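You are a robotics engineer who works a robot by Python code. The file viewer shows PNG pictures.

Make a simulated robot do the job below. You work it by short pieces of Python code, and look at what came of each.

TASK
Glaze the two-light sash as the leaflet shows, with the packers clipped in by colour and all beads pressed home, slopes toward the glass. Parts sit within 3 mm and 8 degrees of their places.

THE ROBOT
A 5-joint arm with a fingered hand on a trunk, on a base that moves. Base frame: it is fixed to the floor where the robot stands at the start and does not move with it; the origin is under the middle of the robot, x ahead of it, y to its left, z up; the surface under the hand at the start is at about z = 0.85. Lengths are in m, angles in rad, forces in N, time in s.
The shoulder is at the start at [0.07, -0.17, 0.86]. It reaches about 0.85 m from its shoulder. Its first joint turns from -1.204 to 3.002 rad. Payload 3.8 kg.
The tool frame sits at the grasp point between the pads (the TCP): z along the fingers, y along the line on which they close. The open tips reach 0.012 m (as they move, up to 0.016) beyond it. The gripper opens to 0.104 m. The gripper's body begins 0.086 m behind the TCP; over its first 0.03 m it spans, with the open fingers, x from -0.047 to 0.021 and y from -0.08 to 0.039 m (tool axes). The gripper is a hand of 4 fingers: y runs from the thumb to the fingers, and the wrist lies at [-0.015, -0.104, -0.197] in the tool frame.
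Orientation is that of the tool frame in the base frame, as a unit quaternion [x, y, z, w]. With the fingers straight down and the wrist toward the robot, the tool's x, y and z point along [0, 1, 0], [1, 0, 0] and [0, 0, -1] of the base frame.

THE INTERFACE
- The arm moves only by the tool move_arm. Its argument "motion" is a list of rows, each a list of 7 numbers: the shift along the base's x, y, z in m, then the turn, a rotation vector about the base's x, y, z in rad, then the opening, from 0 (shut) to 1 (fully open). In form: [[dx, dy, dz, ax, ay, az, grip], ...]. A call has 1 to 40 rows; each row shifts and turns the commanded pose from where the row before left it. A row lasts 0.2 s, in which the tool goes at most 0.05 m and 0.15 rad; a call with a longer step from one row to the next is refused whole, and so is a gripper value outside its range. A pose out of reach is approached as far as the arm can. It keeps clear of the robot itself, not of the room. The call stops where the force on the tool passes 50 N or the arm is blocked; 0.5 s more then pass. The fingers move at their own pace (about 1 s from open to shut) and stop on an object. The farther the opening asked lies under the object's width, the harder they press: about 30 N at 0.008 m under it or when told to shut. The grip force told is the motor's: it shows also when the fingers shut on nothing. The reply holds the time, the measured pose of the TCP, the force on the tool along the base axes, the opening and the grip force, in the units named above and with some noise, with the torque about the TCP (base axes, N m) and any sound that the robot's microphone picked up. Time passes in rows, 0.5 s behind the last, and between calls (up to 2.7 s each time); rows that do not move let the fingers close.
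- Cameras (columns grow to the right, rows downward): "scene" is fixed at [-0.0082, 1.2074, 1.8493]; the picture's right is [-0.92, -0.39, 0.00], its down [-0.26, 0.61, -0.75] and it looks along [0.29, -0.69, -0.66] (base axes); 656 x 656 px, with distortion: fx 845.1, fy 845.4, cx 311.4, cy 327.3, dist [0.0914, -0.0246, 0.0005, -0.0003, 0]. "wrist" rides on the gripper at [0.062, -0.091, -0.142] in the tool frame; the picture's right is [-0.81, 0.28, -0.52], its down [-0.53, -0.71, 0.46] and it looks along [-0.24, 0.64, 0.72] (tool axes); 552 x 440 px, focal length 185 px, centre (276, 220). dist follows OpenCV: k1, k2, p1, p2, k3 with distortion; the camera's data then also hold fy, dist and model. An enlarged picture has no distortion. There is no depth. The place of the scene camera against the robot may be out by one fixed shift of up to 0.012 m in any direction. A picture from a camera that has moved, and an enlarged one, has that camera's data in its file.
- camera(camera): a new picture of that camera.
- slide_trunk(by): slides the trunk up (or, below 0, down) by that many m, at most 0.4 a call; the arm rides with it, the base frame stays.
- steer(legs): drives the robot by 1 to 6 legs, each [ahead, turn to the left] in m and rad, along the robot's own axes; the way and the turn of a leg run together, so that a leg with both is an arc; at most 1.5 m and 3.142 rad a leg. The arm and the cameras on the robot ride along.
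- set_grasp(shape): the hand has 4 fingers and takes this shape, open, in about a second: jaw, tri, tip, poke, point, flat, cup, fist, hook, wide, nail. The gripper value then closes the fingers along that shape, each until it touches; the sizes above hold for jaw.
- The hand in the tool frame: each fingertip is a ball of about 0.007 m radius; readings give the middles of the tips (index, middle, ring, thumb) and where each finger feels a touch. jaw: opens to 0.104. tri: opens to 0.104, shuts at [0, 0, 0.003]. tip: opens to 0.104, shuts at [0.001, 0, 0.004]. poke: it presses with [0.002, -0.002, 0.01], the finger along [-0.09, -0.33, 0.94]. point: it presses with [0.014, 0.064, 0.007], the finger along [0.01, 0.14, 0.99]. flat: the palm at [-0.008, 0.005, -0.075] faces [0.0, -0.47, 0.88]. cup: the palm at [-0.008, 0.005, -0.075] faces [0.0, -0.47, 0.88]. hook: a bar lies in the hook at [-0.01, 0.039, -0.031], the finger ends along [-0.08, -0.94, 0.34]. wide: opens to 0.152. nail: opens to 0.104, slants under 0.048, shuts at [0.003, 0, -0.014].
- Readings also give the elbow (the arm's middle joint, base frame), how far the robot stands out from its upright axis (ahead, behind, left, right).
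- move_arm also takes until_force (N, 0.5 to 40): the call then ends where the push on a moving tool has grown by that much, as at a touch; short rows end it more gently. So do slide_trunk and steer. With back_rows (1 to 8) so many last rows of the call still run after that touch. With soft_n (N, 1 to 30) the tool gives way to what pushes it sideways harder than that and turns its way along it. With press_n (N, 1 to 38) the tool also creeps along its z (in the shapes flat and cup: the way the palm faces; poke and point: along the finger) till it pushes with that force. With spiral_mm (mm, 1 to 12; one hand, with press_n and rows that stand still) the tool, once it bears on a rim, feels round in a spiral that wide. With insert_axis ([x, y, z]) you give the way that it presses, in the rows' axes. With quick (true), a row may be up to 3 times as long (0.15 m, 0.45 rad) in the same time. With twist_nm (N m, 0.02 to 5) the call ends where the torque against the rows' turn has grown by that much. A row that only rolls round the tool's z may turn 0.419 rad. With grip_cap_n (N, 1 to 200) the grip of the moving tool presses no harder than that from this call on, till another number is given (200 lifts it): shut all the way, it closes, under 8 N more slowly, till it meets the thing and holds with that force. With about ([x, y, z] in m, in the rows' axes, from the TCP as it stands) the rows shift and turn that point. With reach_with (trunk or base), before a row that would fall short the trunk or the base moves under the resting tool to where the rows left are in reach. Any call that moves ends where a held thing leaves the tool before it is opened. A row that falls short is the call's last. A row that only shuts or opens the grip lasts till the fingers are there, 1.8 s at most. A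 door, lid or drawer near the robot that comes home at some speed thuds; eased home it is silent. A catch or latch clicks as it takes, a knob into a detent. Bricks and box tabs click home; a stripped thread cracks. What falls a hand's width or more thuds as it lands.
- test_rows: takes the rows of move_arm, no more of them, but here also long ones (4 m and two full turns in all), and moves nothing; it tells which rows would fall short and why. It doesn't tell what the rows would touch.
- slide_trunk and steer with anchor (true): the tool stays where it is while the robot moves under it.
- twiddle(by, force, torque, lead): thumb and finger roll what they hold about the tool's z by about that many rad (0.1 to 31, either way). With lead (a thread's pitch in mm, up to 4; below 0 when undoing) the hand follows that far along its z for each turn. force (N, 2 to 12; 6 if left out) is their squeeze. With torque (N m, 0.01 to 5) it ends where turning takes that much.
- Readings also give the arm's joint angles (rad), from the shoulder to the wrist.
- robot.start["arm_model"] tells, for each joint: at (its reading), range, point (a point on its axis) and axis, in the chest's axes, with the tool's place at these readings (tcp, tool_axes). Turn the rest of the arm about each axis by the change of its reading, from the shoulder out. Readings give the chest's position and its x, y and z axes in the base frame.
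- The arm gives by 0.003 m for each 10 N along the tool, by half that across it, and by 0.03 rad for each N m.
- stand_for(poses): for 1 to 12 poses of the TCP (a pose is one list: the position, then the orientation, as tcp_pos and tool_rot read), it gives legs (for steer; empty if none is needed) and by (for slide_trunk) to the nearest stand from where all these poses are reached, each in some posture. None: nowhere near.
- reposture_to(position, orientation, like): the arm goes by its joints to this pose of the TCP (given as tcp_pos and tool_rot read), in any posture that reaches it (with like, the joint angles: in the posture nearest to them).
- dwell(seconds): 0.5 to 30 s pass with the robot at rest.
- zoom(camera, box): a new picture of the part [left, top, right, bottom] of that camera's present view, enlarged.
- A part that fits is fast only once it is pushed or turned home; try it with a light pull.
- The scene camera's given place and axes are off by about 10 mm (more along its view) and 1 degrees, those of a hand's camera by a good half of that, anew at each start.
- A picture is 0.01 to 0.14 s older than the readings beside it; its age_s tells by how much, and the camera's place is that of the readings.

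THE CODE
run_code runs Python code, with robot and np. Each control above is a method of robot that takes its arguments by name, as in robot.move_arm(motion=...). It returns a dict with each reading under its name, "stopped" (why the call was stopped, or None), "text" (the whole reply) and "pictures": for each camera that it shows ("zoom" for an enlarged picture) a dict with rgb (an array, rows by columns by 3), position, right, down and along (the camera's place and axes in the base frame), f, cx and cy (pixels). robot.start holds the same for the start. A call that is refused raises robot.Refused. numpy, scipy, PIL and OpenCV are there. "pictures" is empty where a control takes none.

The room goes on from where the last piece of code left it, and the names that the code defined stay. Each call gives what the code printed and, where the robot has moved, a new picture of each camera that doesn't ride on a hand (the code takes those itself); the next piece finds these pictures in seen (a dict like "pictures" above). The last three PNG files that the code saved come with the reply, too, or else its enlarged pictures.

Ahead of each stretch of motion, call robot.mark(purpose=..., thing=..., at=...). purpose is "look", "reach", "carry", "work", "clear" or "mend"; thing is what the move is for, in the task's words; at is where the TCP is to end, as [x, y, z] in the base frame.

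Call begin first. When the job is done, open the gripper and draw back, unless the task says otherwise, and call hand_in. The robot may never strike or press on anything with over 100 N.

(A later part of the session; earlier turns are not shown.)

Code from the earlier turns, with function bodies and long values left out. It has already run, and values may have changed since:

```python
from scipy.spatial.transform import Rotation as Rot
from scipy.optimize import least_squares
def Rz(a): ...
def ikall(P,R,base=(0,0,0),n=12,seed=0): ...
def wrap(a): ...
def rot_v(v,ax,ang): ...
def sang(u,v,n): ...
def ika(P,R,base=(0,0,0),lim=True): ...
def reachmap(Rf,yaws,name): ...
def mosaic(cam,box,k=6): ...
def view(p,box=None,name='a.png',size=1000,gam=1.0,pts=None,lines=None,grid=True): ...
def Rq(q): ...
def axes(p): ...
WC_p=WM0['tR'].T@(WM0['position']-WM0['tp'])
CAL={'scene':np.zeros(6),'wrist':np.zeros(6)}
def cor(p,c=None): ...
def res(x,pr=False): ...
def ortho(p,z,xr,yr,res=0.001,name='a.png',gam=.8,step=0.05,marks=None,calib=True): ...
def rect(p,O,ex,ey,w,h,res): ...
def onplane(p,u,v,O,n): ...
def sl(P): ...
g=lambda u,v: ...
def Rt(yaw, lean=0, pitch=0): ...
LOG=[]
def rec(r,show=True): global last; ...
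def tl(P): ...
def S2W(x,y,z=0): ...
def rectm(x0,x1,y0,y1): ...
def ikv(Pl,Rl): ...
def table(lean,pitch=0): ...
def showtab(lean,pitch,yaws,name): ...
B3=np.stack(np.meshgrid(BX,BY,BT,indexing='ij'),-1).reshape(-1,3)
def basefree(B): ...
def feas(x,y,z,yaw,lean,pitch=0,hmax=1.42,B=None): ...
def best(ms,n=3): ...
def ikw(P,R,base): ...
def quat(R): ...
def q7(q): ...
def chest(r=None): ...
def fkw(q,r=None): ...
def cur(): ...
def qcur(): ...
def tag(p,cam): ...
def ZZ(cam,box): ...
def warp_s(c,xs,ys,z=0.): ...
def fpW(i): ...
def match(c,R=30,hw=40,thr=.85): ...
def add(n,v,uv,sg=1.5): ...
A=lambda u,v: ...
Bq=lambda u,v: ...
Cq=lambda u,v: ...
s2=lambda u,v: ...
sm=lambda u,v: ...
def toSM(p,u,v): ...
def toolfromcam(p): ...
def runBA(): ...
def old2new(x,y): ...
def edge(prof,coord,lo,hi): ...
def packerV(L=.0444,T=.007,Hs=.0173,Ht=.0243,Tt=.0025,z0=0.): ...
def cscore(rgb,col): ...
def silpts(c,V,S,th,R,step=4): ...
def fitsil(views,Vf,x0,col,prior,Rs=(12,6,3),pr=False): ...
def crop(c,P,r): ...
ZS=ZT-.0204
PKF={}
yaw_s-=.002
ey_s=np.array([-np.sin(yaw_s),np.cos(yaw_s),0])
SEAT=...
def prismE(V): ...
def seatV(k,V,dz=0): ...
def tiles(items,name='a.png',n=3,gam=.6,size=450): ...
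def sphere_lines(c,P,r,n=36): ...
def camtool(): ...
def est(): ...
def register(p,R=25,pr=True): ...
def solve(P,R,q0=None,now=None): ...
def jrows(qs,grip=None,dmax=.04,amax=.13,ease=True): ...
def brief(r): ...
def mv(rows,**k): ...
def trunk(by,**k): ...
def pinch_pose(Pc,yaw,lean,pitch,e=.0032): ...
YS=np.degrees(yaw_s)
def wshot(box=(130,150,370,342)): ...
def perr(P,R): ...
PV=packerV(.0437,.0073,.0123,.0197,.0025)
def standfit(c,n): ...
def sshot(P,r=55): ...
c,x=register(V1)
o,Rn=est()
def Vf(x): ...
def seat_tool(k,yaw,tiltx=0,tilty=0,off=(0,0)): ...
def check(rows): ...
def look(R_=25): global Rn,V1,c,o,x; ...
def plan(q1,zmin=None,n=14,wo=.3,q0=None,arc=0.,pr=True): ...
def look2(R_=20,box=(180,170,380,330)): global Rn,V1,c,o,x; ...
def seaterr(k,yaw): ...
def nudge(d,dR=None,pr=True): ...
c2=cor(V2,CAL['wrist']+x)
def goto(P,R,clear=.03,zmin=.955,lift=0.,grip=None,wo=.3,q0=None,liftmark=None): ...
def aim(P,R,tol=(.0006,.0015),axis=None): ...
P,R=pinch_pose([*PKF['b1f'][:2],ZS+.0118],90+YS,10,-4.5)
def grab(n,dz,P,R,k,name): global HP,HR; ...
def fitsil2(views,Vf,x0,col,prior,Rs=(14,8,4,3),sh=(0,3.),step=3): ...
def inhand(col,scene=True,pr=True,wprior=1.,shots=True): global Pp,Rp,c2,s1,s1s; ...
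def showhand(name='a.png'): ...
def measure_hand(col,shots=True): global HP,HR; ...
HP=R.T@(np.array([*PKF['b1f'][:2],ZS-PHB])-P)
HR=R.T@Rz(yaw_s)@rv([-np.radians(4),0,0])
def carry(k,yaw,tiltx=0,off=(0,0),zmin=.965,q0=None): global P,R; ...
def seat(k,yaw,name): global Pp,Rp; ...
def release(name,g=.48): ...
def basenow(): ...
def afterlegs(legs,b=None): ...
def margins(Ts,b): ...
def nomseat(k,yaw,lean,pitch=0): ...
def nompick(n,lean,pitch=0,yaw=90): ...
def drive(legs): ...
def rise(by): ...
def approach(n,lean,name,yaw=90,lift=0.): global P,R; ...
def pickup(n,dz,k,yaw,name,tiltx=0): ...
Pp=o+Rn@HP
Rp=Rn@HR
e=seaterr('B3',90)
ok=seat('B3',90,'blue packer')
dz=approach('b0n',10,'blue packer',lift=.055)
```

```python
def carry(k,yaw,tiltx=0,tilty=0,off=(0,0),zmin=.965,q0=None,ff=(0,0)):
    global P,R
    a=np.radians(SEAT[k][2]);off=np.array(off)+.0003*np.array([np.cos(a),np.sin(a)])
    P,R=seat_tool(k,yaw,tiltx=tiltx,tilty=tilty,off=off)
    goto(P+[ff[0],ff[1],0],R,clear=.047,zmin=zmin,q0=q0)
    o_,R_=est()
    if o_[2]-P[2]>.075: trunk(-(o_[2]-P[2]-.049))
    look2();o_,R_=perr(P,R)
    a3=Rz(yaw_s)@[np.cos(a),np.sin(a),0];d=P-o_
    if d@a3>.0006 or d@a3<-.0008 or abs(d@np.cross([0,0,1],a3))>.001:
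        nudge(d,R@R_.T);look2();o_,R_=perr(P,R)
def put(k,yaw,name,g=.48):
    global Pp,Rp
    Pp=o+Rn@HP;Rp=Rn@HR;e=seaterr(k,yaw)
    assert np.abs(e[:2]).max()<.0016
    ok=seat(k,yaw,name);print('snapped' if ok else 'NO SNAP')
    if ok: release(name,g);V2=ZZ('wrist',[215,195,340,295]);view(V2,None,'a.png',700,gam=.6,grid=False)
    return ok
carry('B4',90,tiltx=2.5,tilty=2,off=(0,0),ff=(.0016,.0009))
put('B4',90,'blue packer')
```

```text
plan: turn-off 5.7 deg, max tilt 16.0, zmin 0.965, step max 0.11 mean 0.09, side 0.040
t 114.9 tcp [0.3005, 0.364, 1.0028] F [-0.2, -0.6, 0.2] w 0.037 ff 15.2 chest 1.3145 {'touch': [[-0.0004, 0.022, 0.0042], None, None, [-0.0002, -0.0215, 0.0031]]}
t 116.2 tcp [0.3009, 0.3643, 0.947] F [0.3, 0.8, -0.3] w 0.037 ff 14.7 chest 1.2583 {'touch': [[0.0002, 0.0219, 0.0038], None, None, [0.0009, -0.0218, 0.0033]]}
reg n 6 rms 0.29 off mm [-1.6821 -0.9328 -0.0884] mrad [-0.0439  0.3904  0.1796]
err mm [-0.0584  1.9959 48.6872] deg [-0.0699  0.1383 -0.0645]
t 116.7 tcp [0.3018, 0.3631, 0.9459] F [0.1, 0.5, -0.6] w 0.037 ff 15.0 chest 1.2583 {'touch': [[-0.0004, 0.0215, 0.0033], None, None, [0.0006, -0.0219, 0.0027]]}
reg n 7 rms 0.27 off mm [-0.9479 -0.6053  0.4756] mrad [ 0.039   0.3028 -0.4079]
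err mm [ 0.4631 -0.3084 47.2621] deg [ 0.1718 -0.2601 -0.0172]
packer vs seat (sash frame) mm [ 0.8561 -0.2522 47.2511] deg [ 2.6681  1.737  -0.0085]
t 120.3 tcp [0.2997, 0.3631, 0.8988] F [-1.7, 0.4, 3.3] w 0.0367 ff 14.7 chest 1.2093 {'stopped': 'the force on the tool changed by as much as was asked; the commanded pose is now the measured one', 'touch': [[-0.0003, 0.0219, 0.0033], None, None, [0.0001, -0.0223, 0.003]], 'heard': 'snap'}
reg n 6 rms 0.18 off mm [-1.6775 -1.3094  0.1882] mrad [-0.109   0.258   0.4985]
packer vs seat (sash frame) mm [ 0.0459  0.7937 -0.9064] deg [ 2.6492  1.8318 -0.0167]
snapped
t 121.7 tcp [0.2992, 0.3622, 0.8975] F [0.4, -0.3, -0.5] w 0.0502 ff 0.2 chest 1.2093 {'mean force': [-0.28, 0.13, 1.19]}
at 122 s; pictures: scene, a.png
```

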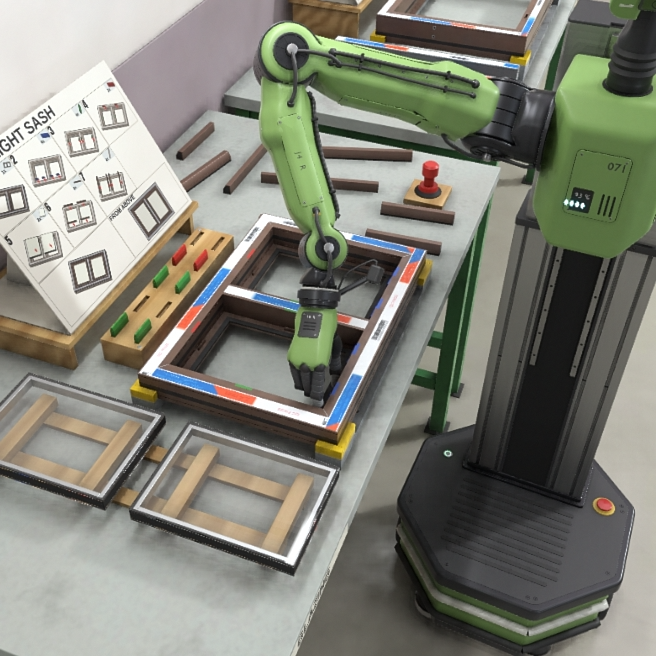

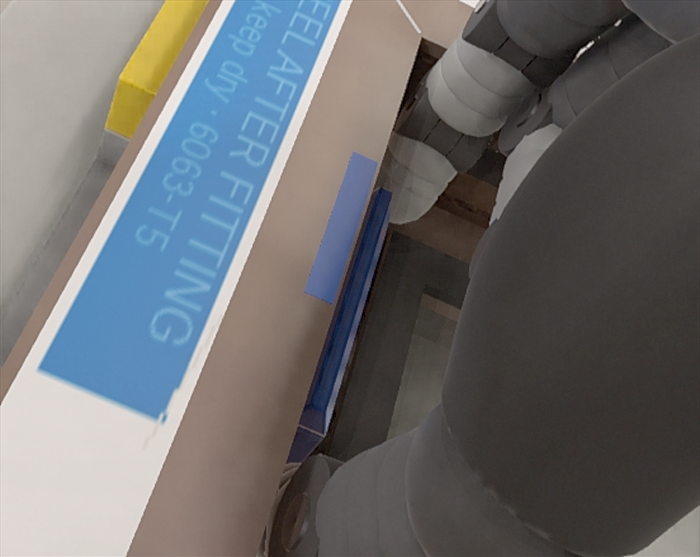

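```python
import itertools
TW={k:S2W(*v[:2])[:2] for k,v in SEAT.items()}
FPk={(n,l):feas(*PKF[n][:2],.912,91,l) for n in ['g0n','g0f','g1n','g1f','rn','rf'] for l in (10,-10)}
OPT={'G1':[(0,-10),(180,10)],'G3':[(0,-10),(180,10)],'G2':[(0,10),(180,-10)],'G4':[(0,10),(180,-10)],'R1':[(90,-10)],'R2':[(90,-10)]}
FS={(k,o_):feas(*TW[k],.899,o_[0]+1,o_[1]) for k in OPT for o_ in OPT[k]}
FT={(n,k):np.max([np.minimum(FPk[n,o_[1]],FS[k,o_]) for o_ in OPT[k]],0) for n in ['g0n','g0f','g1n','g1f'] for k in ['G1','G2','G3','G4']}
FR=np.min([FPk['rn',-10],FPk['rf',-10],FS['R1',(90,-10)],FS['R2',(90,-10)]],0)
res_=[]
for perm in itertools.permutations(['g0n','g0f','g1n','g1f']):
    m=np.min([FT[n,k] for n,k in zip(perm,['G1','G2','G3','G4'])],0);i=m.argmax();m2=np.minimum(m,FR);j=m2.argmax();res_.append((round(m[i],2),perm,B3[i].round(2).tolist(),round(m2[j],2),B3[j].round(2).tolist()))
for r_ in sorted(res_,reverse=True)[:6]: print(r_)
b=basenow();Bn=np.array([[b[0],b[1],np.degrees(b[2])]])
print('here:',{(n,l):round(float(feas(*PKF[n][:2],.912,91,l,B=Bn)[0]),2) for n in ['g0n','g0f','g1n','g1f','rn','rf'] for l in (10,-10)})
print({(k,o_):round(float(feas(*TW[k],.899,o_[0]+1,o_[1],B=Bn)[0]),2) for k in OPT for o_ in OPT[k]})
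```

```text
(np.float64(0.14), ('g1n', 'g1f', 'g0n', 'g0f'), [0.02, -0.12, 97.5], np.float64(0.01), [-0.04, -0.02, 82.5])
(np.float64(0.14), ('g1n', 'g1f', 'g0f', 'g0n'), [0.02, -0.12, 97.5], np.float64(0.01), [-0.04, -0.02, 82.5])
(np.float64(0.14), ('g1n', 'g0n', 'g1f', 'g0f'), [0.02, -0.12, 97.5], np.float64(0.01), [-0.04, -0.02, 82.5])
(np.float64(0.14), ('g1n', 'g0n', 'g0f', 'g1f'), [0.02, -0.12, 97.5], np.float64(0.01), [-0.04, -0.02, 82.5])
(np.float64(0.14), ('g1f', 'g1n', 'g0n', 'g0f'), [0.02, -0.12, 97.5], np.float64(0.03), [-0.08, 0.0, 82.5])
(np.float64(0.14), ('g1f', 'g1n', 'g0f', 'g0n'), [0.02, -0.12, 97.5], np.float64(0.03), [-0.08, 0.0, 82.5])
here: {('g0n', 10): 0.26, ('g0n', -10): 0.21, ('g0f', 10): -0.14, ('g0f', -10): 0.2, ('g1n', 10): 0.22, ('g1n', -10): 0.25, ('g1f', 10): 0.23, ('g1f', -10): 0.25, ('rn', 10): 0.2, ('rn', -10): 0.15, ('rf', 10): 0.21, ('rf', -10): 0.27}
{('G1', (0, -10)): 0.13, ('G1', (180, 10)): -0.3, ('G3', (0, -10)): -0.06, ('G3', (180, 10)): -0.14, ('G2', (0, 10)): 0.31, ('G2', (180, -10)): -0.08, ('G4', (0, 10)): -0.27, ('G4', (180, -10)): -0.01, ('R1', (90, -10)): -0.08, ('R2', (90, -10)): 0.22}
at 122 s; pictures: none, as the robot has not moved
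```

```python
for legs in ([],[(.0,-.1)],[(.0,-.2)],[(.22,0)],[(.24,-.15)],[(.28,-.25)]):
    b=afterlegs(legs);print(legs,b*[1,1,57.3])
    if len(legs)==0 or legs[0][0]<.1: Ts=[nompick('g1n',10),nomseat('G2',0,10),nompick('g1f',-10),nomseat('G1',0,-10)]
    else: Ts=[nompick('g0n',10),nomseat('G4',0,10),nompick('g0f',-10),nomseat('G3',0,-10)]
    q,h,m=margins(Ts,b);print(np.c_[q,h,m].round(2))
```

```text
[] [-0.0024 -0.0722 87.9607]
[[-0.93  1.53  1.    0.74  1.6   1.32  0.22]
 [-0.62  0.83  2.2  -1.57  2.08  1.36  0.31]
 [-0.9   1.48  1.13  0.33  1.33  1.35  0.25]
 [-0.99  0.86  2.2  -1.56  2.12  1.4   0.16]]
[(0.0, -0.1)] [-0.0024 -0.0722 82.2307]
[[-0.92  1.67  1.09  0.71  1.66  1.29  0.24]
 [-0.46  0.76  2.29 -1.7   1.88  1.32  0.23]
 [-0.91  1.63  1.23  0.3   1.41  1.32  0.24]
 [-0.89  0.86  2.27 -1.64  1.98  1.38  0.25]]
[(0.0, -0.2)] [-0.0024 -0.0722 76.5007]
[[-0.89  1.82  1.17  0.7   1.73  1.25  0.27]
 [-0.26  0.67  2.39 -1.9   1.64  1.27  0.11]
 [-0.9   1.79  1.3   0.28  1.49  1.28  0.25]
 [-0.77  0.84  2.35 -1.75  1.81  1.35  0.17]]
[(0.22, 0)] [ 0.0055  0.1477 87.9607]
[[-0.96  1.37  0.98  0.76  1.43  1.37  0.19]
 [-0.61  0.83  2.26 -1.63  2.08  1.34  0.25]
 [-0.88  1.27  1.07  0.39  1.12  1.41  0.13]
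 [-1.01  0.87  2.26 -1.61  2.13  1.38  0.14]]
[(0.24, -0.15)] [ 0.0241  0.1661 79.3657]
[[-0.97  1.5   1.2   0.63  1.44  1.36  0.18]
 [-0.37  0.72  2.53 -1.97  1.76  1.26 -0.01]
 [-0.9   1.41  1.3   0.25  1.15  1.38  0.22]
 [-0.94  0.92  2.5  -1.82  2.    1.32  0.01]]
[(0.28, -0.25)] [ 0.0423  0.2035 73.6357]
[[-0.98  1.55  1.32  0.57  1.4   1.36  0.17]
 [-0.12  0.62  2.77 -2.35  1.5   1.18 -0.34]
 [-0.91  1.45  1.42  0.2   1.1   1.38  0.23]
 [-1.01  1.02  2.7  -1.94  2.03  1.27 -0.19]]
at 122 s; pictures: none, as the robot has not moved
```

```python
def approach(n,lean,name,yaw=90,lift=0.,ff=(0,0),e=.0037):
    global P,R
    P,R=pinch_pose([*PKF[n][:2],ZS+.011],yaw+YS,lean,0,e=e)
    goto(P+[ff[0],ff[1],0],R,lift=lift,liftmark=lambda:robot.mark(purpose='reach',thing=name,at=P.tolist()))
    o_,R_=est()
    if o_[2]-P[2]>.11: trunk(-(o_[2]-P[2]-.05))
    dz=aim(P,R,tol=(.0007,.002))
    view(c,[100,50,500,440],'a.png',700,gam=.7,grid=False,lines=prismE(np.array([*PKF[n][:2],ZS])+PV@Rz(yaw_s).T))
    return dz
dz=approach('g1n',10,'green packer',lift=.055,ff=(-.001,-.0003))
pickup('g1n',dz,'G2',0,'green packer')
```

```text
t 123.8 tcp [0.3019, 0.3634, 1.0338] F [0.2, 0.2, -0.2] w 0.0507 ff 0.0 chest 1.3466 {}
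plan: turn-off 6.3 deg, max tilt 16.1, zmin 0.941, step max 0.10 mean 0.09, side 0.037
t 126.8 tcp [0.6429, 0.2088, 0.942] F [0.0, -0.7, -0.2] w 0.0507 ff 0.0 chest 1.3479 {}
reg n 16 rms 0.29 off mm [-0.5728 -0.1777  0.2455] mrad [ 0.1865 -0.0799  1.8971]
err mm [ 0.0057 -1.6724 29.7438] deg [ 0.0251  0.1538 -0.2735]
t 129.2 tcp [0.6415, 0.2101, 0.9135] F [-0.6, 0.1, 0.9] w 0.0507 ff 0.0 chest 1.3196 {}
t 130.5 tcp [0.6413, 0.21, 0.9134] F [0.1, 0.0, 0.7] w 0.036 ff 15.4 chest 1.3196 {'mean force': [0.15, -0.09, -0.07], 'touch': [[-0.001, 0.0226, 0.0041], None, None, [0.0004, -0.022, 0.0028]]}
[-0.6184  0.8303  2.209  -1.5728  2.0855] 0.0397690388520644
t 132.2 tcp [0.6411, 0.2097, 1.005] F [-0.4, -0.5, 0.4] w 0.0357 ff 14.7 chest 1.4101 {'touch': [[0.0001, 0.0223, 0.0037], None, None, [-0.0002, -0.0222, 0.0033]]}
reg n 18 rms 0.35 off mm [-0.0819 -0.8414  0.3909] mrad [-0.0277  0.9929  0.976 ]
in hand change mm [ 0.4272  1.4047 -1.4181] deg [-0.1217 -0.7591  0.5693] [147, 112] shift px [ 3.8527 -5.9136]
ball offset from the mid-plane, height: [ 3.0459 -2.134  18.9043] packer tilt [-0.2002 -0.5722  0.3854]
at 132 s; pictures: scene, a.png
```

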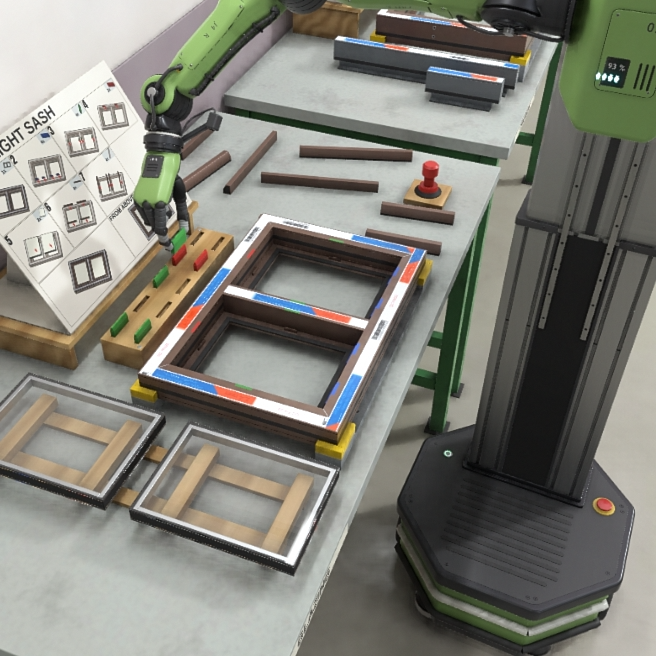

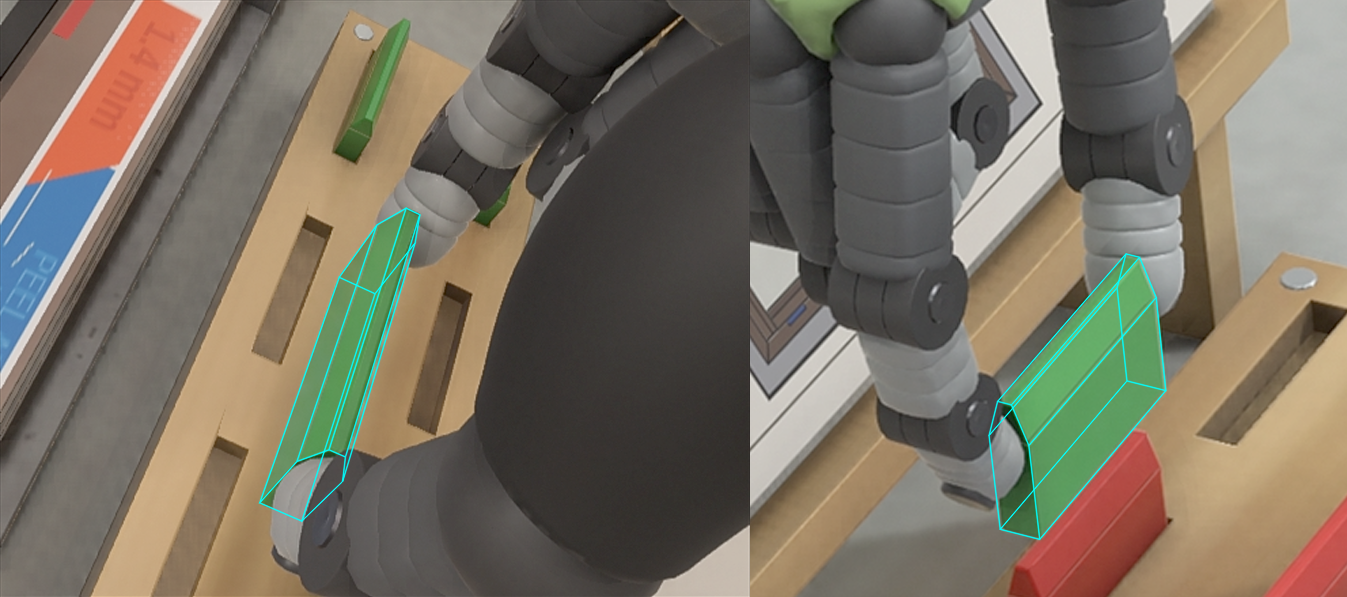

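```python
def blend():
    global HP
    t=last.get('touch');ty=(t[0][1]+t[3][1])/2 if t and t[0] and t[3] else 0.
    Cm=HP+HR@[0,0,.018];d=Cm-WC_p;d/=d[1];k=np.clip(.6*(ty*.5-Cm[1]),-.001,.001);HP=HP+d*k*np.array([1,1,.6]);print('blend',d*k*1e3)
blend()
carry('G2',0)
inhand('g');seaterr('G2',0);showhand('b.png')
```

```text
blend [ 0.4253 -0.6461 -1.0301]
plan: turn-off 7.0 deg, max tilt 11.7, zmin 0.957, step max 0.20 mean 0.17, side 0.076
t 135.9 tcp [0.4227, 0.1839, 0.9576] F [-0.6, 0.5, -1.1] w 0.0356 ff 14.7 chest 1.4111 {'touch': [[0.0006, 0.0221, 0.0043], None, None, [0.0007, -0.022, 0.0029]]}
reg n 15 rms 0.18 off mm [-1.0491  1.4349 -0.0215] mrad [ 0.4957  0.3311 -0.9996]
err mm [-1.5022 -0.1458 57.6399] deg [-0.1233 -0.085   0.1033]
t 136.4 tcp [0.4234, 0.1845, 0.9552] F [-0.8, 0.5, 0.0] w 0.0356 ff 14.8 chest 1.4111 {'touch': [[0.0001, 0.0226, 0.0038], None, None, [0.0018, -0.0223, 0.0033]]}
reg n 17 rms 0.29 off mm [-0.2742  1.5175 -1.1153] mrad [0.9473 0.2485 0.7899]
err mm [ 0.476  -0.6197 55.2399] deg [-0.1969  0.0087  0.142 ]
in hand change mm [ 0.6565  1.1422 -0.3798] deg [-1.2982 -0.5809 -4.2508] [80, 140] shift px [ 4.9542 -2.9127]
packer vs seat (sash frame) mm [ 0.712  -0.0362 54.8525] deg [-1.3018 -0.7796 -4.111 ]
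at 136 s; pictures: scene, b.png
```

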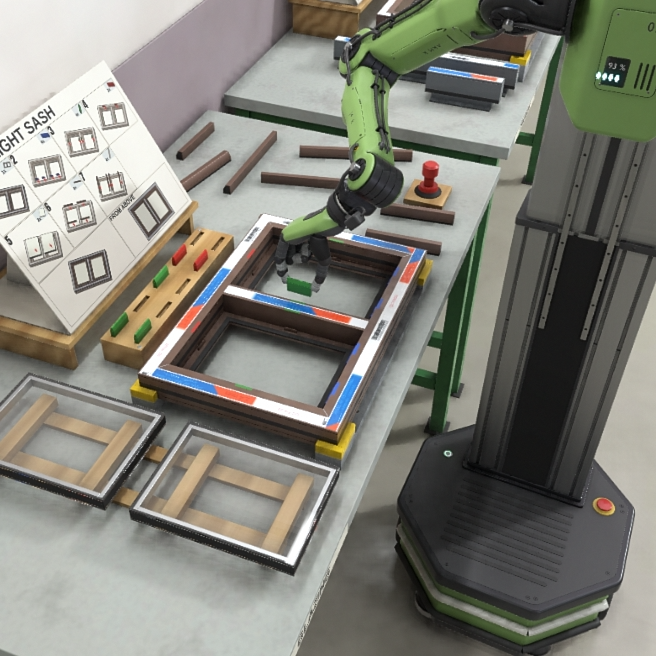

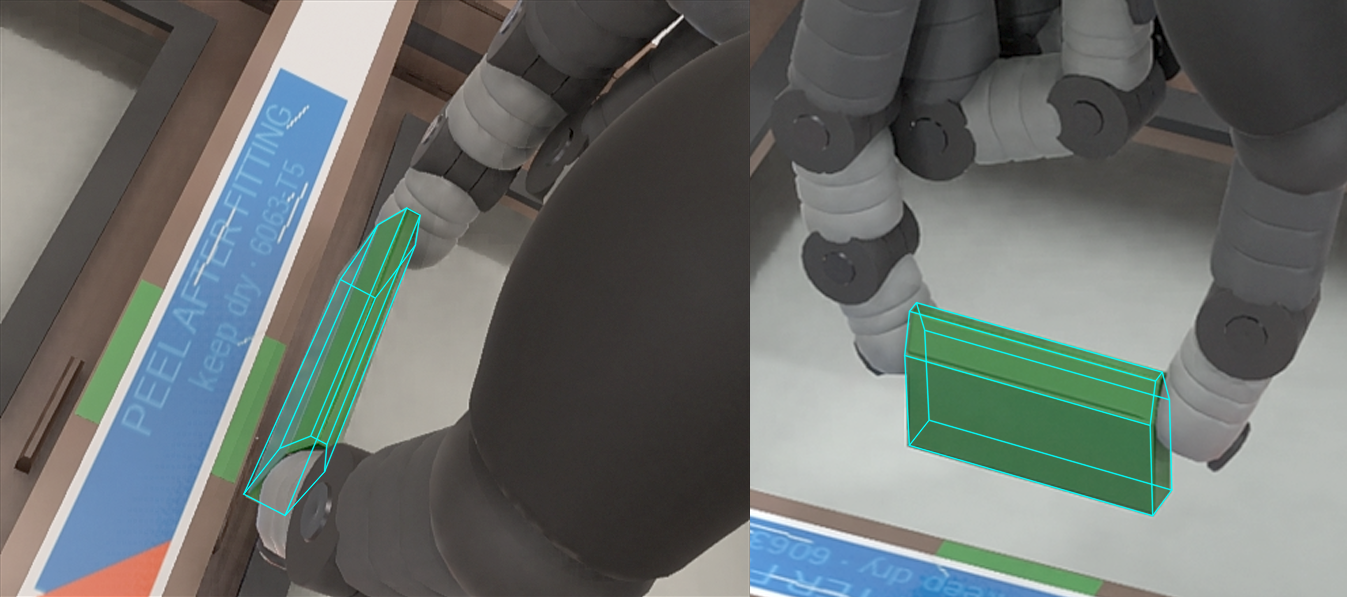

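```python
old=c2
look2();HP0,HR0=HP.copy(),HR.copy()
HR=Rn.T@Rp;HP=Rn.T@(Pp-o)
inhand('g');seaterr('G2',0);showhand('b.png')
print(np.abs(old['rgb'].astype(int)-c2['rgb']).mean())
view(c2,[130,250,330,440],'a.png',900,gam=.7,grid=False);print(LOG[-2]['fingertips'],last['fingertips'])
```

```text
reg n 17 rms 0.29 off mm [-0.2708  1.519  -1.1131] mrad [0.9391 0.2563 0.7969]
in hand change mm [ 0.089  -0.0064 -0.0365] deg [-0.228  -0.135  -0.1538] [79, 140] shift px [ 5.0037 -2.9616]
packer vs seat (sash frame) mm [ 0.7264 -0.081  54.8183] deg [-1.5335 -0.9081 -4.2649]
1.5733050614844093
[[-0.0004, 0.0254, 0.0043], [-0.0091, -0.0029, -0.0584], [-0.0249, -0.0044, -0.0661], [-0.0006, -0.027, 0.004]] [[-0.0004, 0.0244, 0.0039], [-0.0089, -0.0016, -0.0585], [-0.0249, -0.0044, -0.0661], [0.0022, -0.0266, 0.0032]]
at 136 s; pictures: b.png, a.png
```

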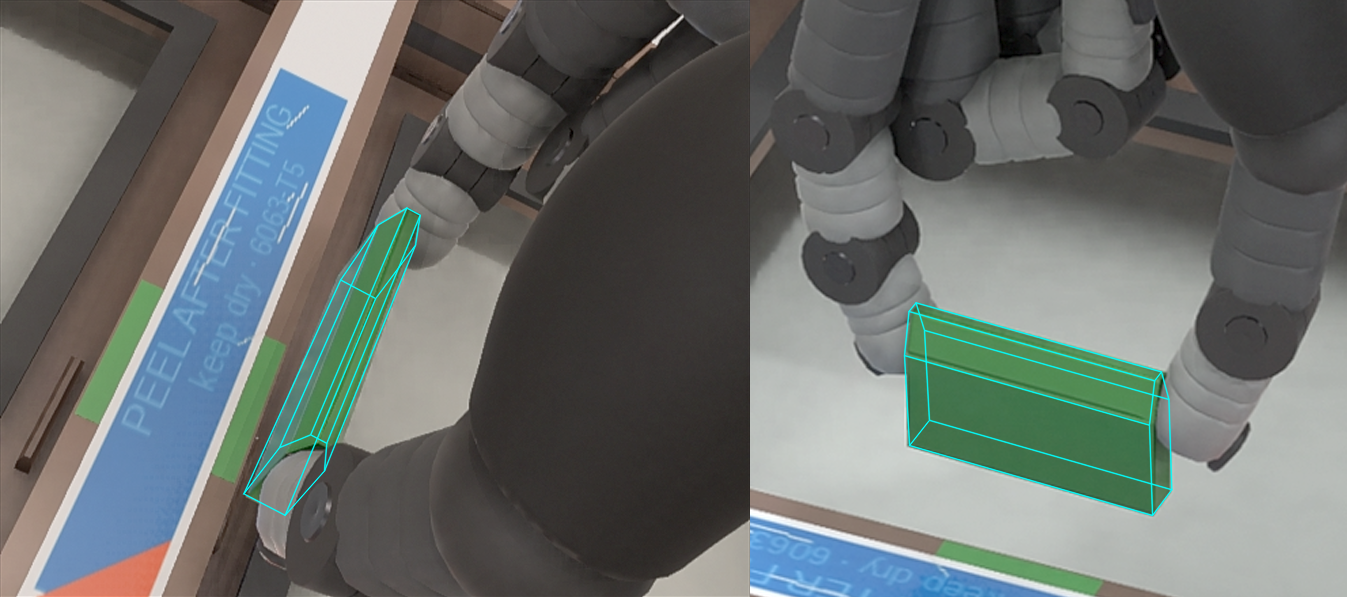

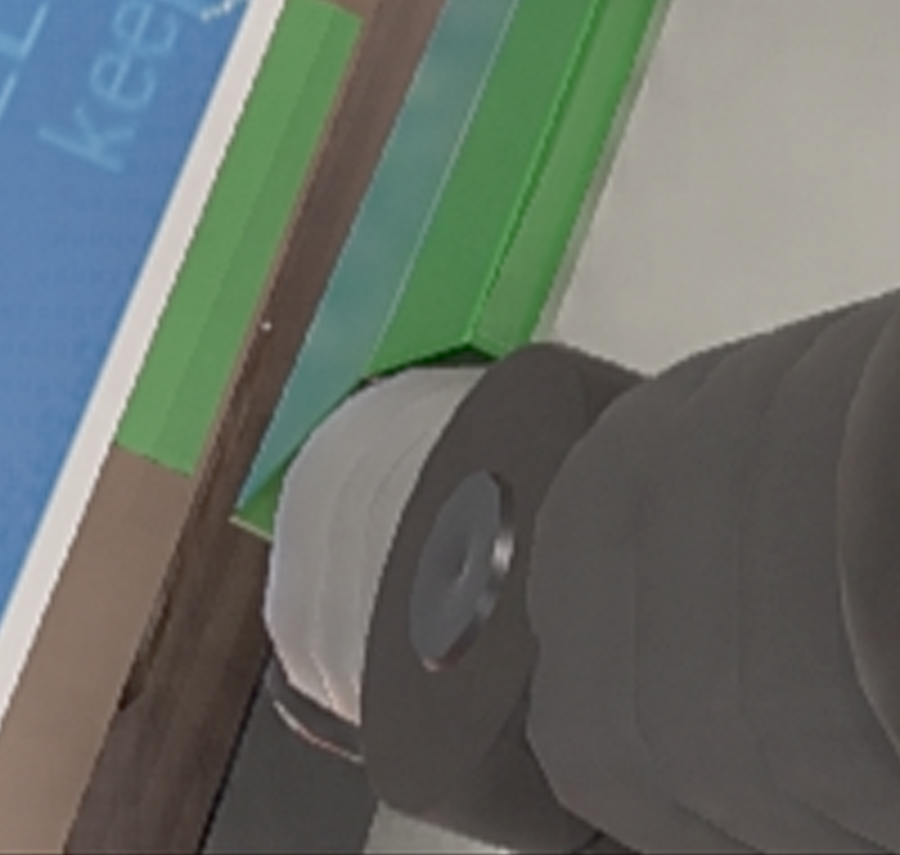

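```python
def adopt():
    global HP,HR
    HR=Rn.T@Rp;HP=Rn.T@(Pp-o)
def retarget(k,yaw,tiltx=0,tilty=0,gap=.0003):
    global P,R
    a=np.radians(SEAT[k][2]);P,R=seat_tool(k,yaw,tiltx,tilty,off=gap*np.array([np.cos(a),np.sin(a)]));nudge(P-o,R@Rn.T);look2();perr(P,R)
adopt();retarget('G2',0,tiltx=-.7,gap=.0005)
inhand('g');seaterr('G2',0);showhand('b.png');print(last['fingertips'])
```

```text
t 137.1 tcp [0.4239, 0.1826, 0.9676] F [0.3, -0.1, 0.2] w 0.0351 ff 15.3 chest 1.4111 {'touch': [[0.0002, 0.023, 0.0041], None, None, [0.0009, -0.0217, 0.003]]}
reg n 15 rms 0.29 off mm [-0.0441  0.1451 -0.988 ] mrad [0.8285 0.7191 1.4238]
err mm [ 0.5531  0.4368 67.843 ] deg [ 0.3004  0.0179 -0.0261]
in hand change mm [-0.0556 -0.3558 -0.2775] deg [ 1.1126 -0.8513  2.0862] [100, 143] shift px [ 3.0182 -3.5076]
packer vs seat (sash frame) mm [ 0.8501 -0.5722 67.593 ] deg [ 0.4046 -0.5378  2.0642]
[[-0.0004, 0.0244, 0.0039], [-0.0089, -0.0016, -0.0585], [-0.0249, -0.0044, -0.0661], [0.0004, -0.027, 0.0023]]
at 137 s; pictures: scene, b.png
```

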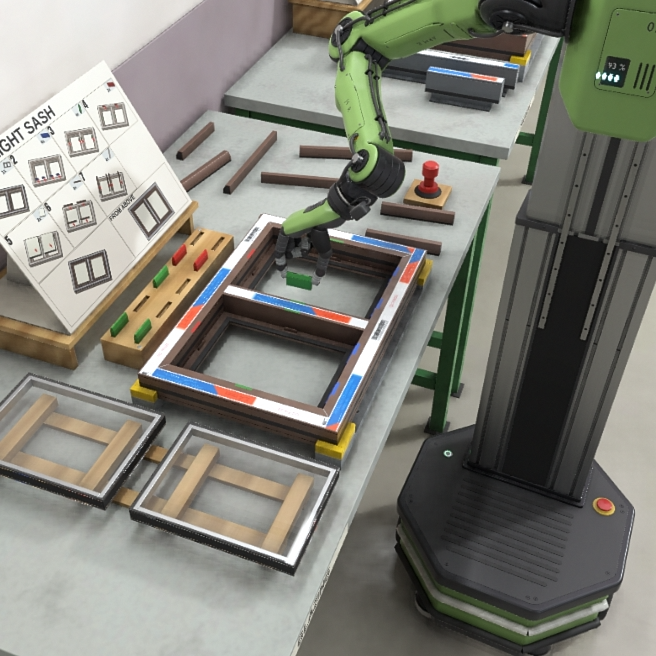

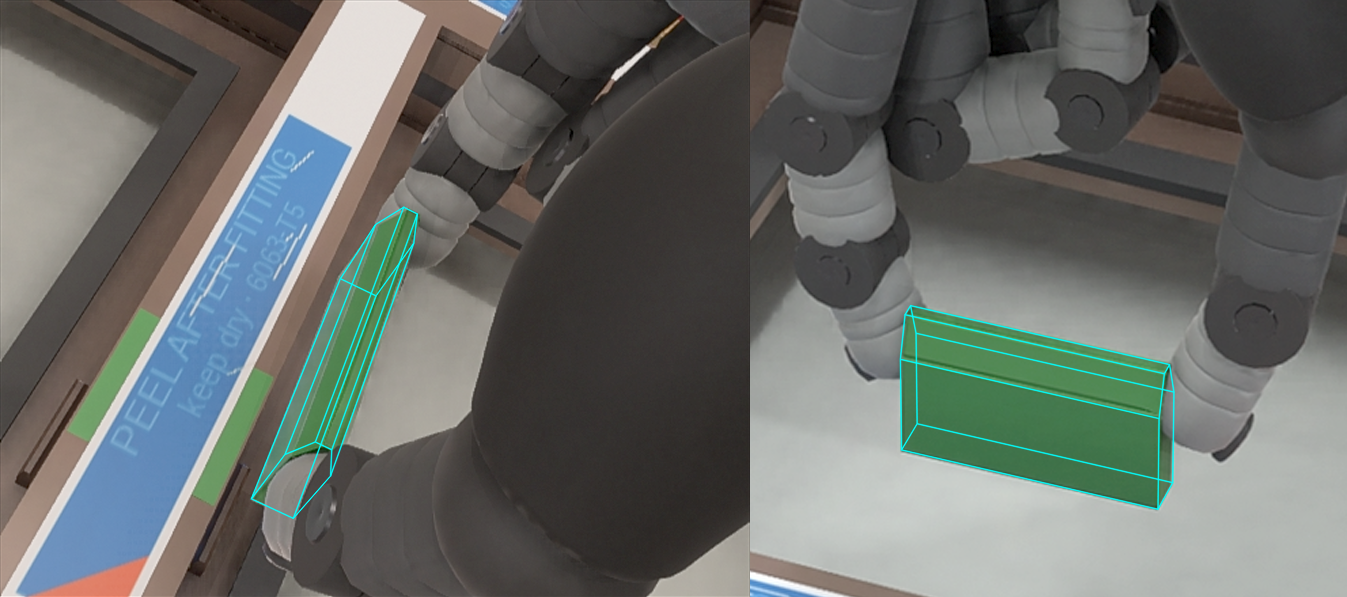

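```python
adopt()
put('G2',0,'green packer',g=.52)
```

```text
packer vs seat (sash frame) mm [ 0.8501 -0.5722 67.593 ] deg [ 0.4046 -0.5378  2.0642]
t 141.6 tcp [0.4228, 0.1818, 0.9042] F [0.8, -0.7, 2.3] w 0.0359 ff 15.6 chest 1.3460 {'stopped': 'the force on the tool changed by as much as was asked; the commanded pose is now the measured one', 'touch': [[0.0003, 0.0224, 0.0045], None, None, [0.0008, -0.0219, 0.0027]]}
reg n 11 rms 0.17 off mm [-1.051   0.9155 -0.6708] mrad [ 0.1545 -0.0042  0.844 ]
packer vs seat (sash frame) mm [ 0.2086 -1.6894  4.125 ] deg [ 0.5895 -0.712   1.7891]
NO SNAP
at 142 s; pictures: scene, a.png
```

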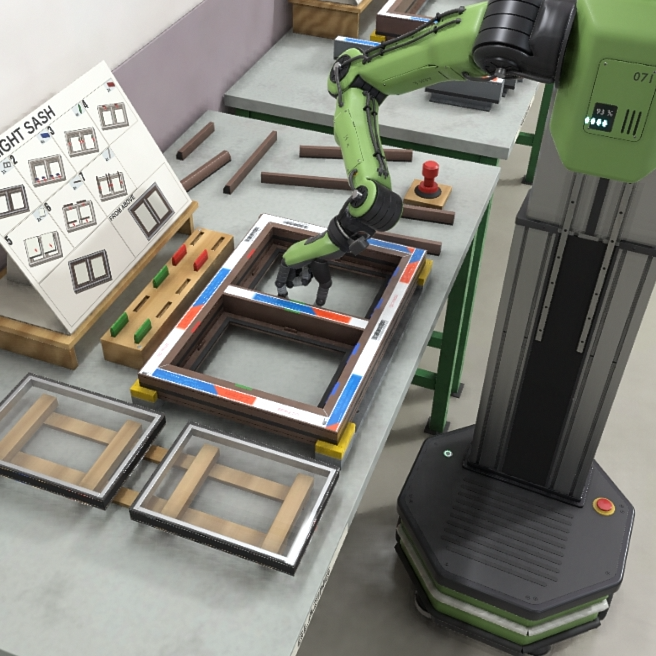

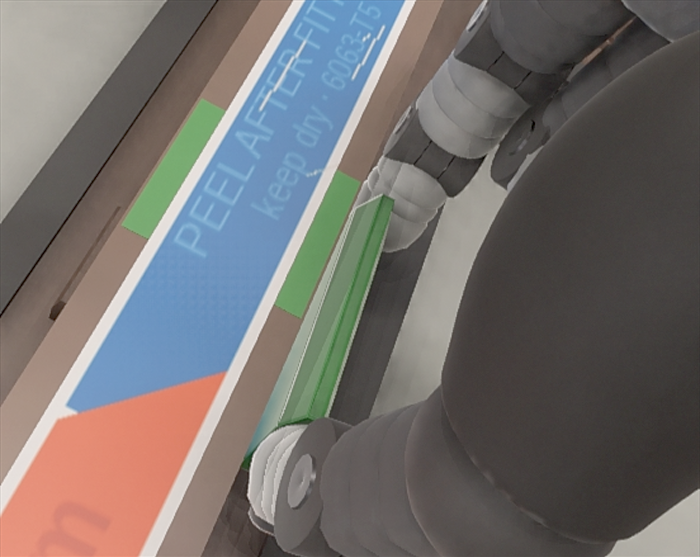

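```python
def nudge3(d,dR=None,about=None,W=(1,1,1),grip=None,**k):
    """shift a point of the tool (default TCP) by d exactly at the present trunk height; the turn gives way"""
    q0=qcur();p0,R0=fkw(q0);a=np.zeros(3) if about is None else np.array(about);Pt=p0+R0@a+np.array(d);Rg=R0 if dR is None else dR@R0
    def f(q):
        p,r=fkw(q);return np.r_[p+r@a-Pt,.005*np.array(W)*Rot.from_matrix(r@Rg.T).as_rotvec()]
    s=least_squares(f,q0,xtol=1e-12,ftol=1e-12,gtol=1e-14);print('turn given up (deg)',np.degrees(Rot.from_matrix(fkw(s.x)[1]@Rg.T).as_rotvec()))
    rows,path=jrows([s.x],grip=grip);return mv(rows,**k)
robot.mark(purpose='mend',thing='green packer',at=P.tolist())
r=nudge3(ey_s*.0015+[0,0,.0005],dR=Rz(np.radians(-1)),about=HP)
look2();Pp=o+Rn@HP;Rp=Rn@HR;e=seaterr('G2',0)
r=trunk(-e[2]-.004,until_force=5)
look2();Pp=o+Rn@HP;Rp=Rn@HR;e=seaterr('G2',0)
V2=ZZ('wrist',[215,195,340,295]);view(V2,None,'a.png',700,gam=.6,grid=False)
```

```text
turn given up (deg) [ 0.0174 -0.044  -0.0006]
t 142.1 tcp [0.423, 0.1838, 0.9042] F [-0.4, -0.3, -0.4] w 0.0355 ff 15.3 chest 1.3459 {'touch': [[-0.0002, 0.0219, 0.0037], None, None, [0.0, -0.0215, 0.0032]]}
reg n 9 rms 0.14 off mm [-0.8055 -0.0254  0.2484] mrad [-0.0588  0.0808 -0.0166]
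packer vs seat (sash frame) mm [0.3998 0.1688 3.8924] deg [ 0.6686 -0.7551  0.8447]
t 143.4 tcp [0.4234, 0.1845, 0.8988] F [2.8, 0.4, 3.5] w 0.0357 ff 15.0 chest 1.3405 {'stopped': 'the force on the tool changed by as much as was asked; the commanded pose is now the measured one', 'touch': [[0.0006, 0.0218, 0.0043], None, None, [0.0006, -0.022, 0.0025]], 'heard': 'snap'}
reg n 8 rms 0.12 off mm [-0.6723  1.5839 -0.2158] mrad [0.2234 0.113  0.8062]
packer vs seat (sash frame) mm [ 0.4768 -0.057  -1.7198] deg [ 0.5663 -0.7796  0.7712]
at 143 s; pictures: scene, a.png
```

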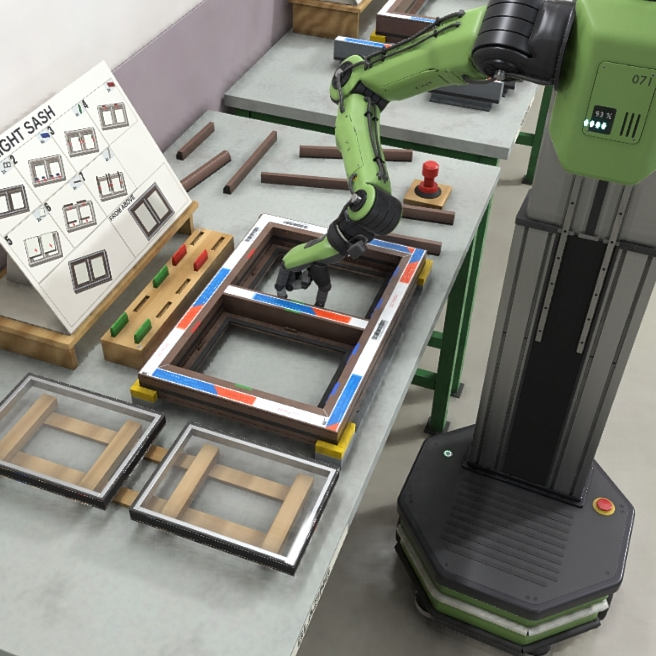

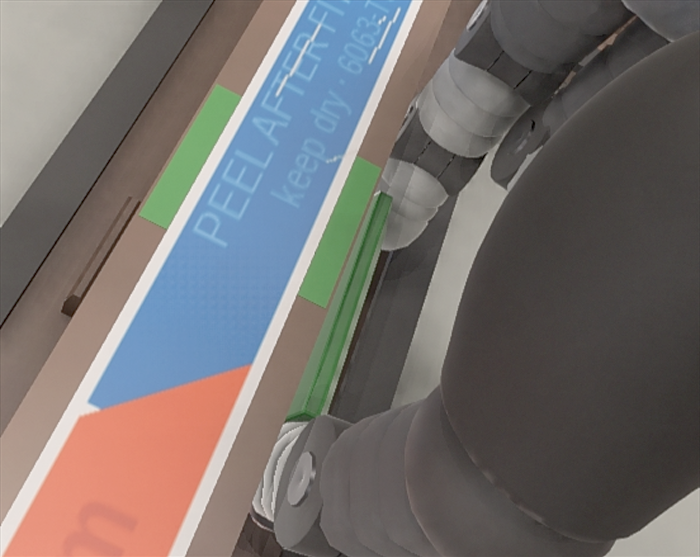

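```python
release('green packer')
dz=approach('g1f',-10,'green packer',lift=.055,e=.0029)
pickup('g1f',dz,'G1',0,'green packer')
```

```text
t 145.1 tcp [0.4235, 0.1844, 0.8985] F [0.2, -0.2, 1.1] w 0.05 ff 0.1 chest 1.3405 {'mean force': [0.6, 0.11, 1.55]}
t 146.3 tcp [0.4247, 0.1832, 0.9526] F [-0.1, 0.0, -0.2] w 0.05 ff 0.2 chest 1.3951 {}
plan: turn-off 7.6 deg, max tilt 12.2, zmin 0.955, step max 0.19 mean 0.14, side 0.062
t 150.1 tcp [0.679, 0.2103, 0.9575] F [-0.4, 0.2, -0.5] w 0.0497 ff 0.2 chest 1.3978 {}
reg n 12 rms 0.53 off mm [-0.332   0.0813  0.9796] mrad [-0.0681  0.2648  2.0559]
err mm [ 1.2807 -1.0342 45.6052] deg [ 0.2047 -0.2163  0.0351]
t 150.6 tcp [0.6778, 0.2133, 0.9591] F [0.9, 0.3, 0.4] w 0.0497 ff 0.0 chest 1.3955 {}
reg n 12 rms 0.50 off mm [-0.5004  0.0073  0.0538] mrad [-0.4232  0.2313  1.5894]
err mm [ 0.0268  1.1006 46.0544] deg [-0.056   0.3334  0.1056]
t 154.0 tcp [0.6779, 0.2124, 0.9124] F [-0.1, -0.3, -0.4] w 0.0497 ff 0.1 chest 1.3507 {}
t 155.3 tcp [0.6765, 0.2134, 0.9121] F [-3.2, 0.1, 1.1] w 0.0312 ff 8.3 chest 1.3511 {'mean force': [-0.49, 0.13, 0.34], 'touch': [[-0.0046, 0.0189, 0.0082], None, None, [-0.0048, -0.0239, 0.0083]]}
Traceback (most recent call last):
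  File "code76", line 4, in <module>
    pickup('g1f',dz,'G1',0,'green packer')
    ~~~~~~^^^^^^^^^^^^^^^^^^^^^^^^^^^^^^^^
  File "code64", line 3, in pickup
    grab(n,dz,P,R,k,name)
    ~~~~^^^^^^^^^^^^^^^^^
  File "code58", line 5, in grab
    r=mv([[0,0,0,0,0,0,.30]],grip_cap_n=15);assert .034<r['gripper_width']<.044,r['gripper_width']
                                                   ^^^^^^^^^^^^^^^^^^^^^^^^^^^^
AssertionError: 0.0312
at 155 s; pictures: scene, a.png
```

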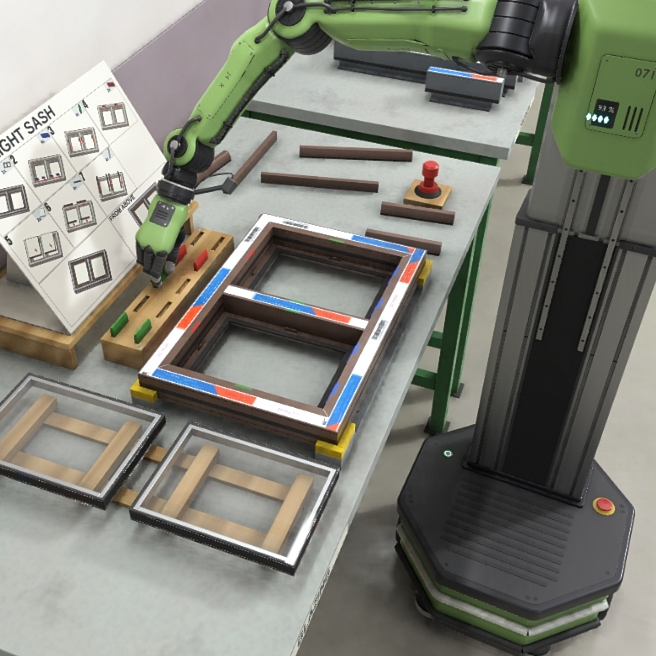

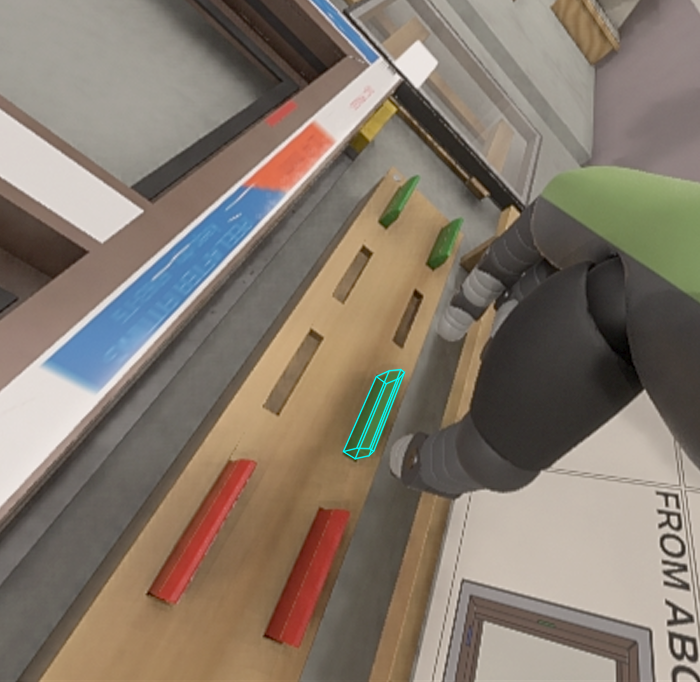

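```python
print(last['fingertips'])
look();perr(P,R);V2=ZZ('wrist',[215,195,340,295]);c2=cor(V2,CAL['wrist']+x);s1=sshot(o)
E=prismE(np.array([*PKF['g1f'][:2],ZS])+PV@Rz(yaw_s).T)
view(c2,None,'a.png',1000,gam=.7,grid=False,lines=E);view(s1,[160,130,500,470],'b.png',900,gam=.7,grid=False,lines=E)
```

```text
[[0.0004, 0.0176, 0.0048], [-0.0077, -0.0032, -0.0526], [-0.025, -0.0074, -0.0614], [0.0011, -0.0233, 0.0015]]
reg n 11 rms 0.32 off mm [-1.2164 -0.1931 -0.5292] mrad [-0.4252  0.3278  0.8644]
err mm [-1.6376  1.2261  0.6567] deg [0.0526 0.2704 0.1225]
at 155 s; pictures: a.png, b.png
```

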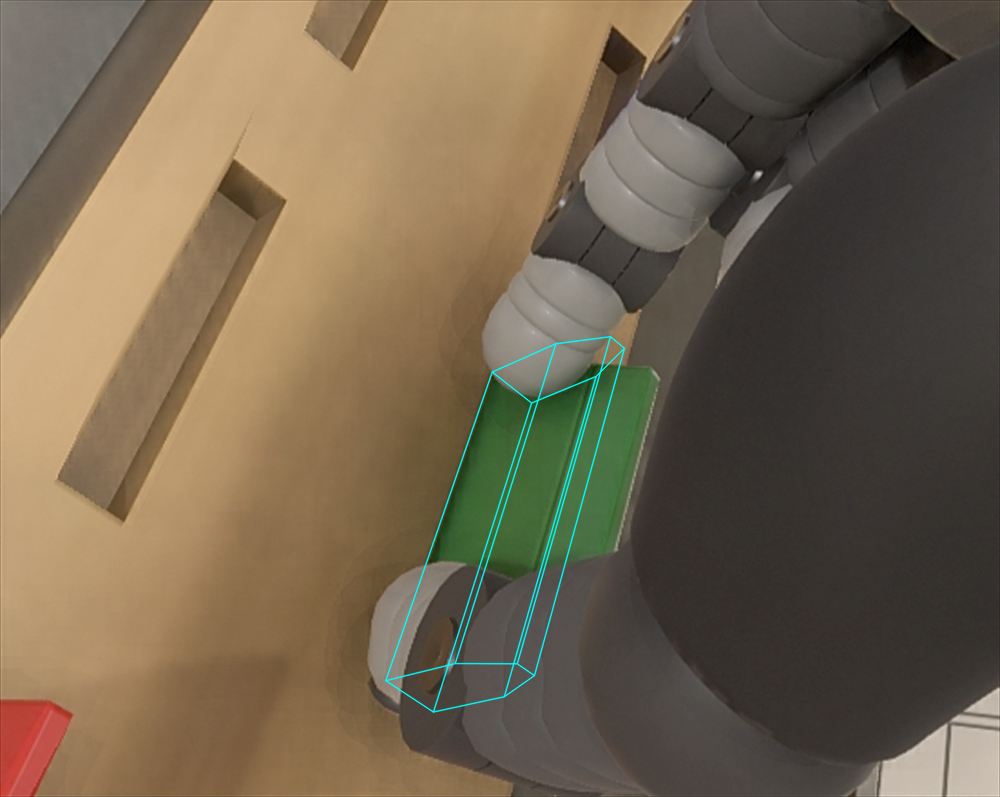

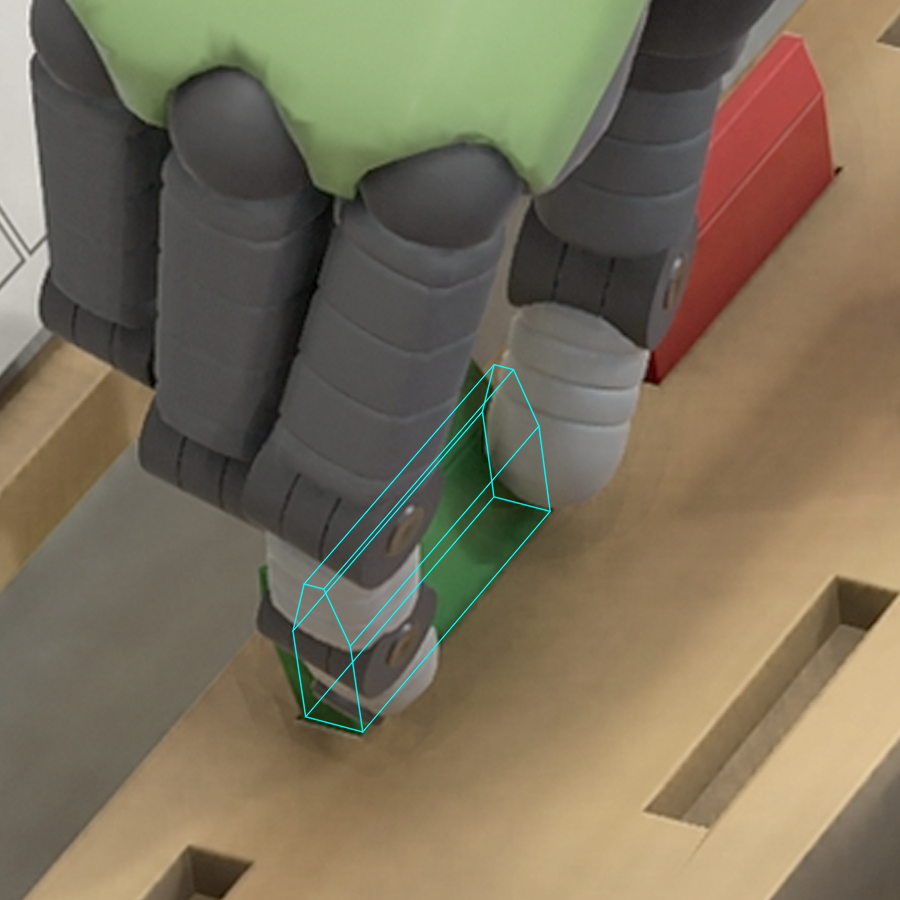

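```python
robot.mark(purpose='mend',thing='green packer',at=P.tolist())
r=mv([[0,0,0,0,0,0,.48]])
look();perr(P,R);V2=ZZ('wrist',[215,195,340,295]);c2=cor(V2,CAL['wrist']+x);s1=sshot(o)
view(c2,None,'a.png',1000,gam=.7,grid=False,lines=E+sphere_lines(c2,o+Rn@V2['tips'][0],.007)+sphere_lines(c2,o+Rn@V2['tips'][3],.0077));view(s1,[160,130,500,470],'b.png',900,gam=.7,grid=False,lines=E);print(last['fingertips'])
```

```text
t 156.6 tcp [0.6785, 0.2133, 0.9124] F [0.3, -0.3, 0.0] w 0.0514 ff 0.0 chest 1.3505 {'mean force': [-1.4, 0.14, 0.62]}
reg n 11 rms 0.33 off mm [-0.9158 -1.1488  0.2278] mrad [-0.43    0.2944  1.4685]
err mm [-0.0827  0.5295 -0.0178] deg [ 0.0554  0.224  -0.001 ]
[[0.0008, 0.0313, 0.0039], [-0.0076, -0.0033, -0.0477], [-0.0244, -0.0073, -0.0546], [0.0003, -0.0333, 0.0035]]
at 157 s; pictures: scene, a.png, b.png
```

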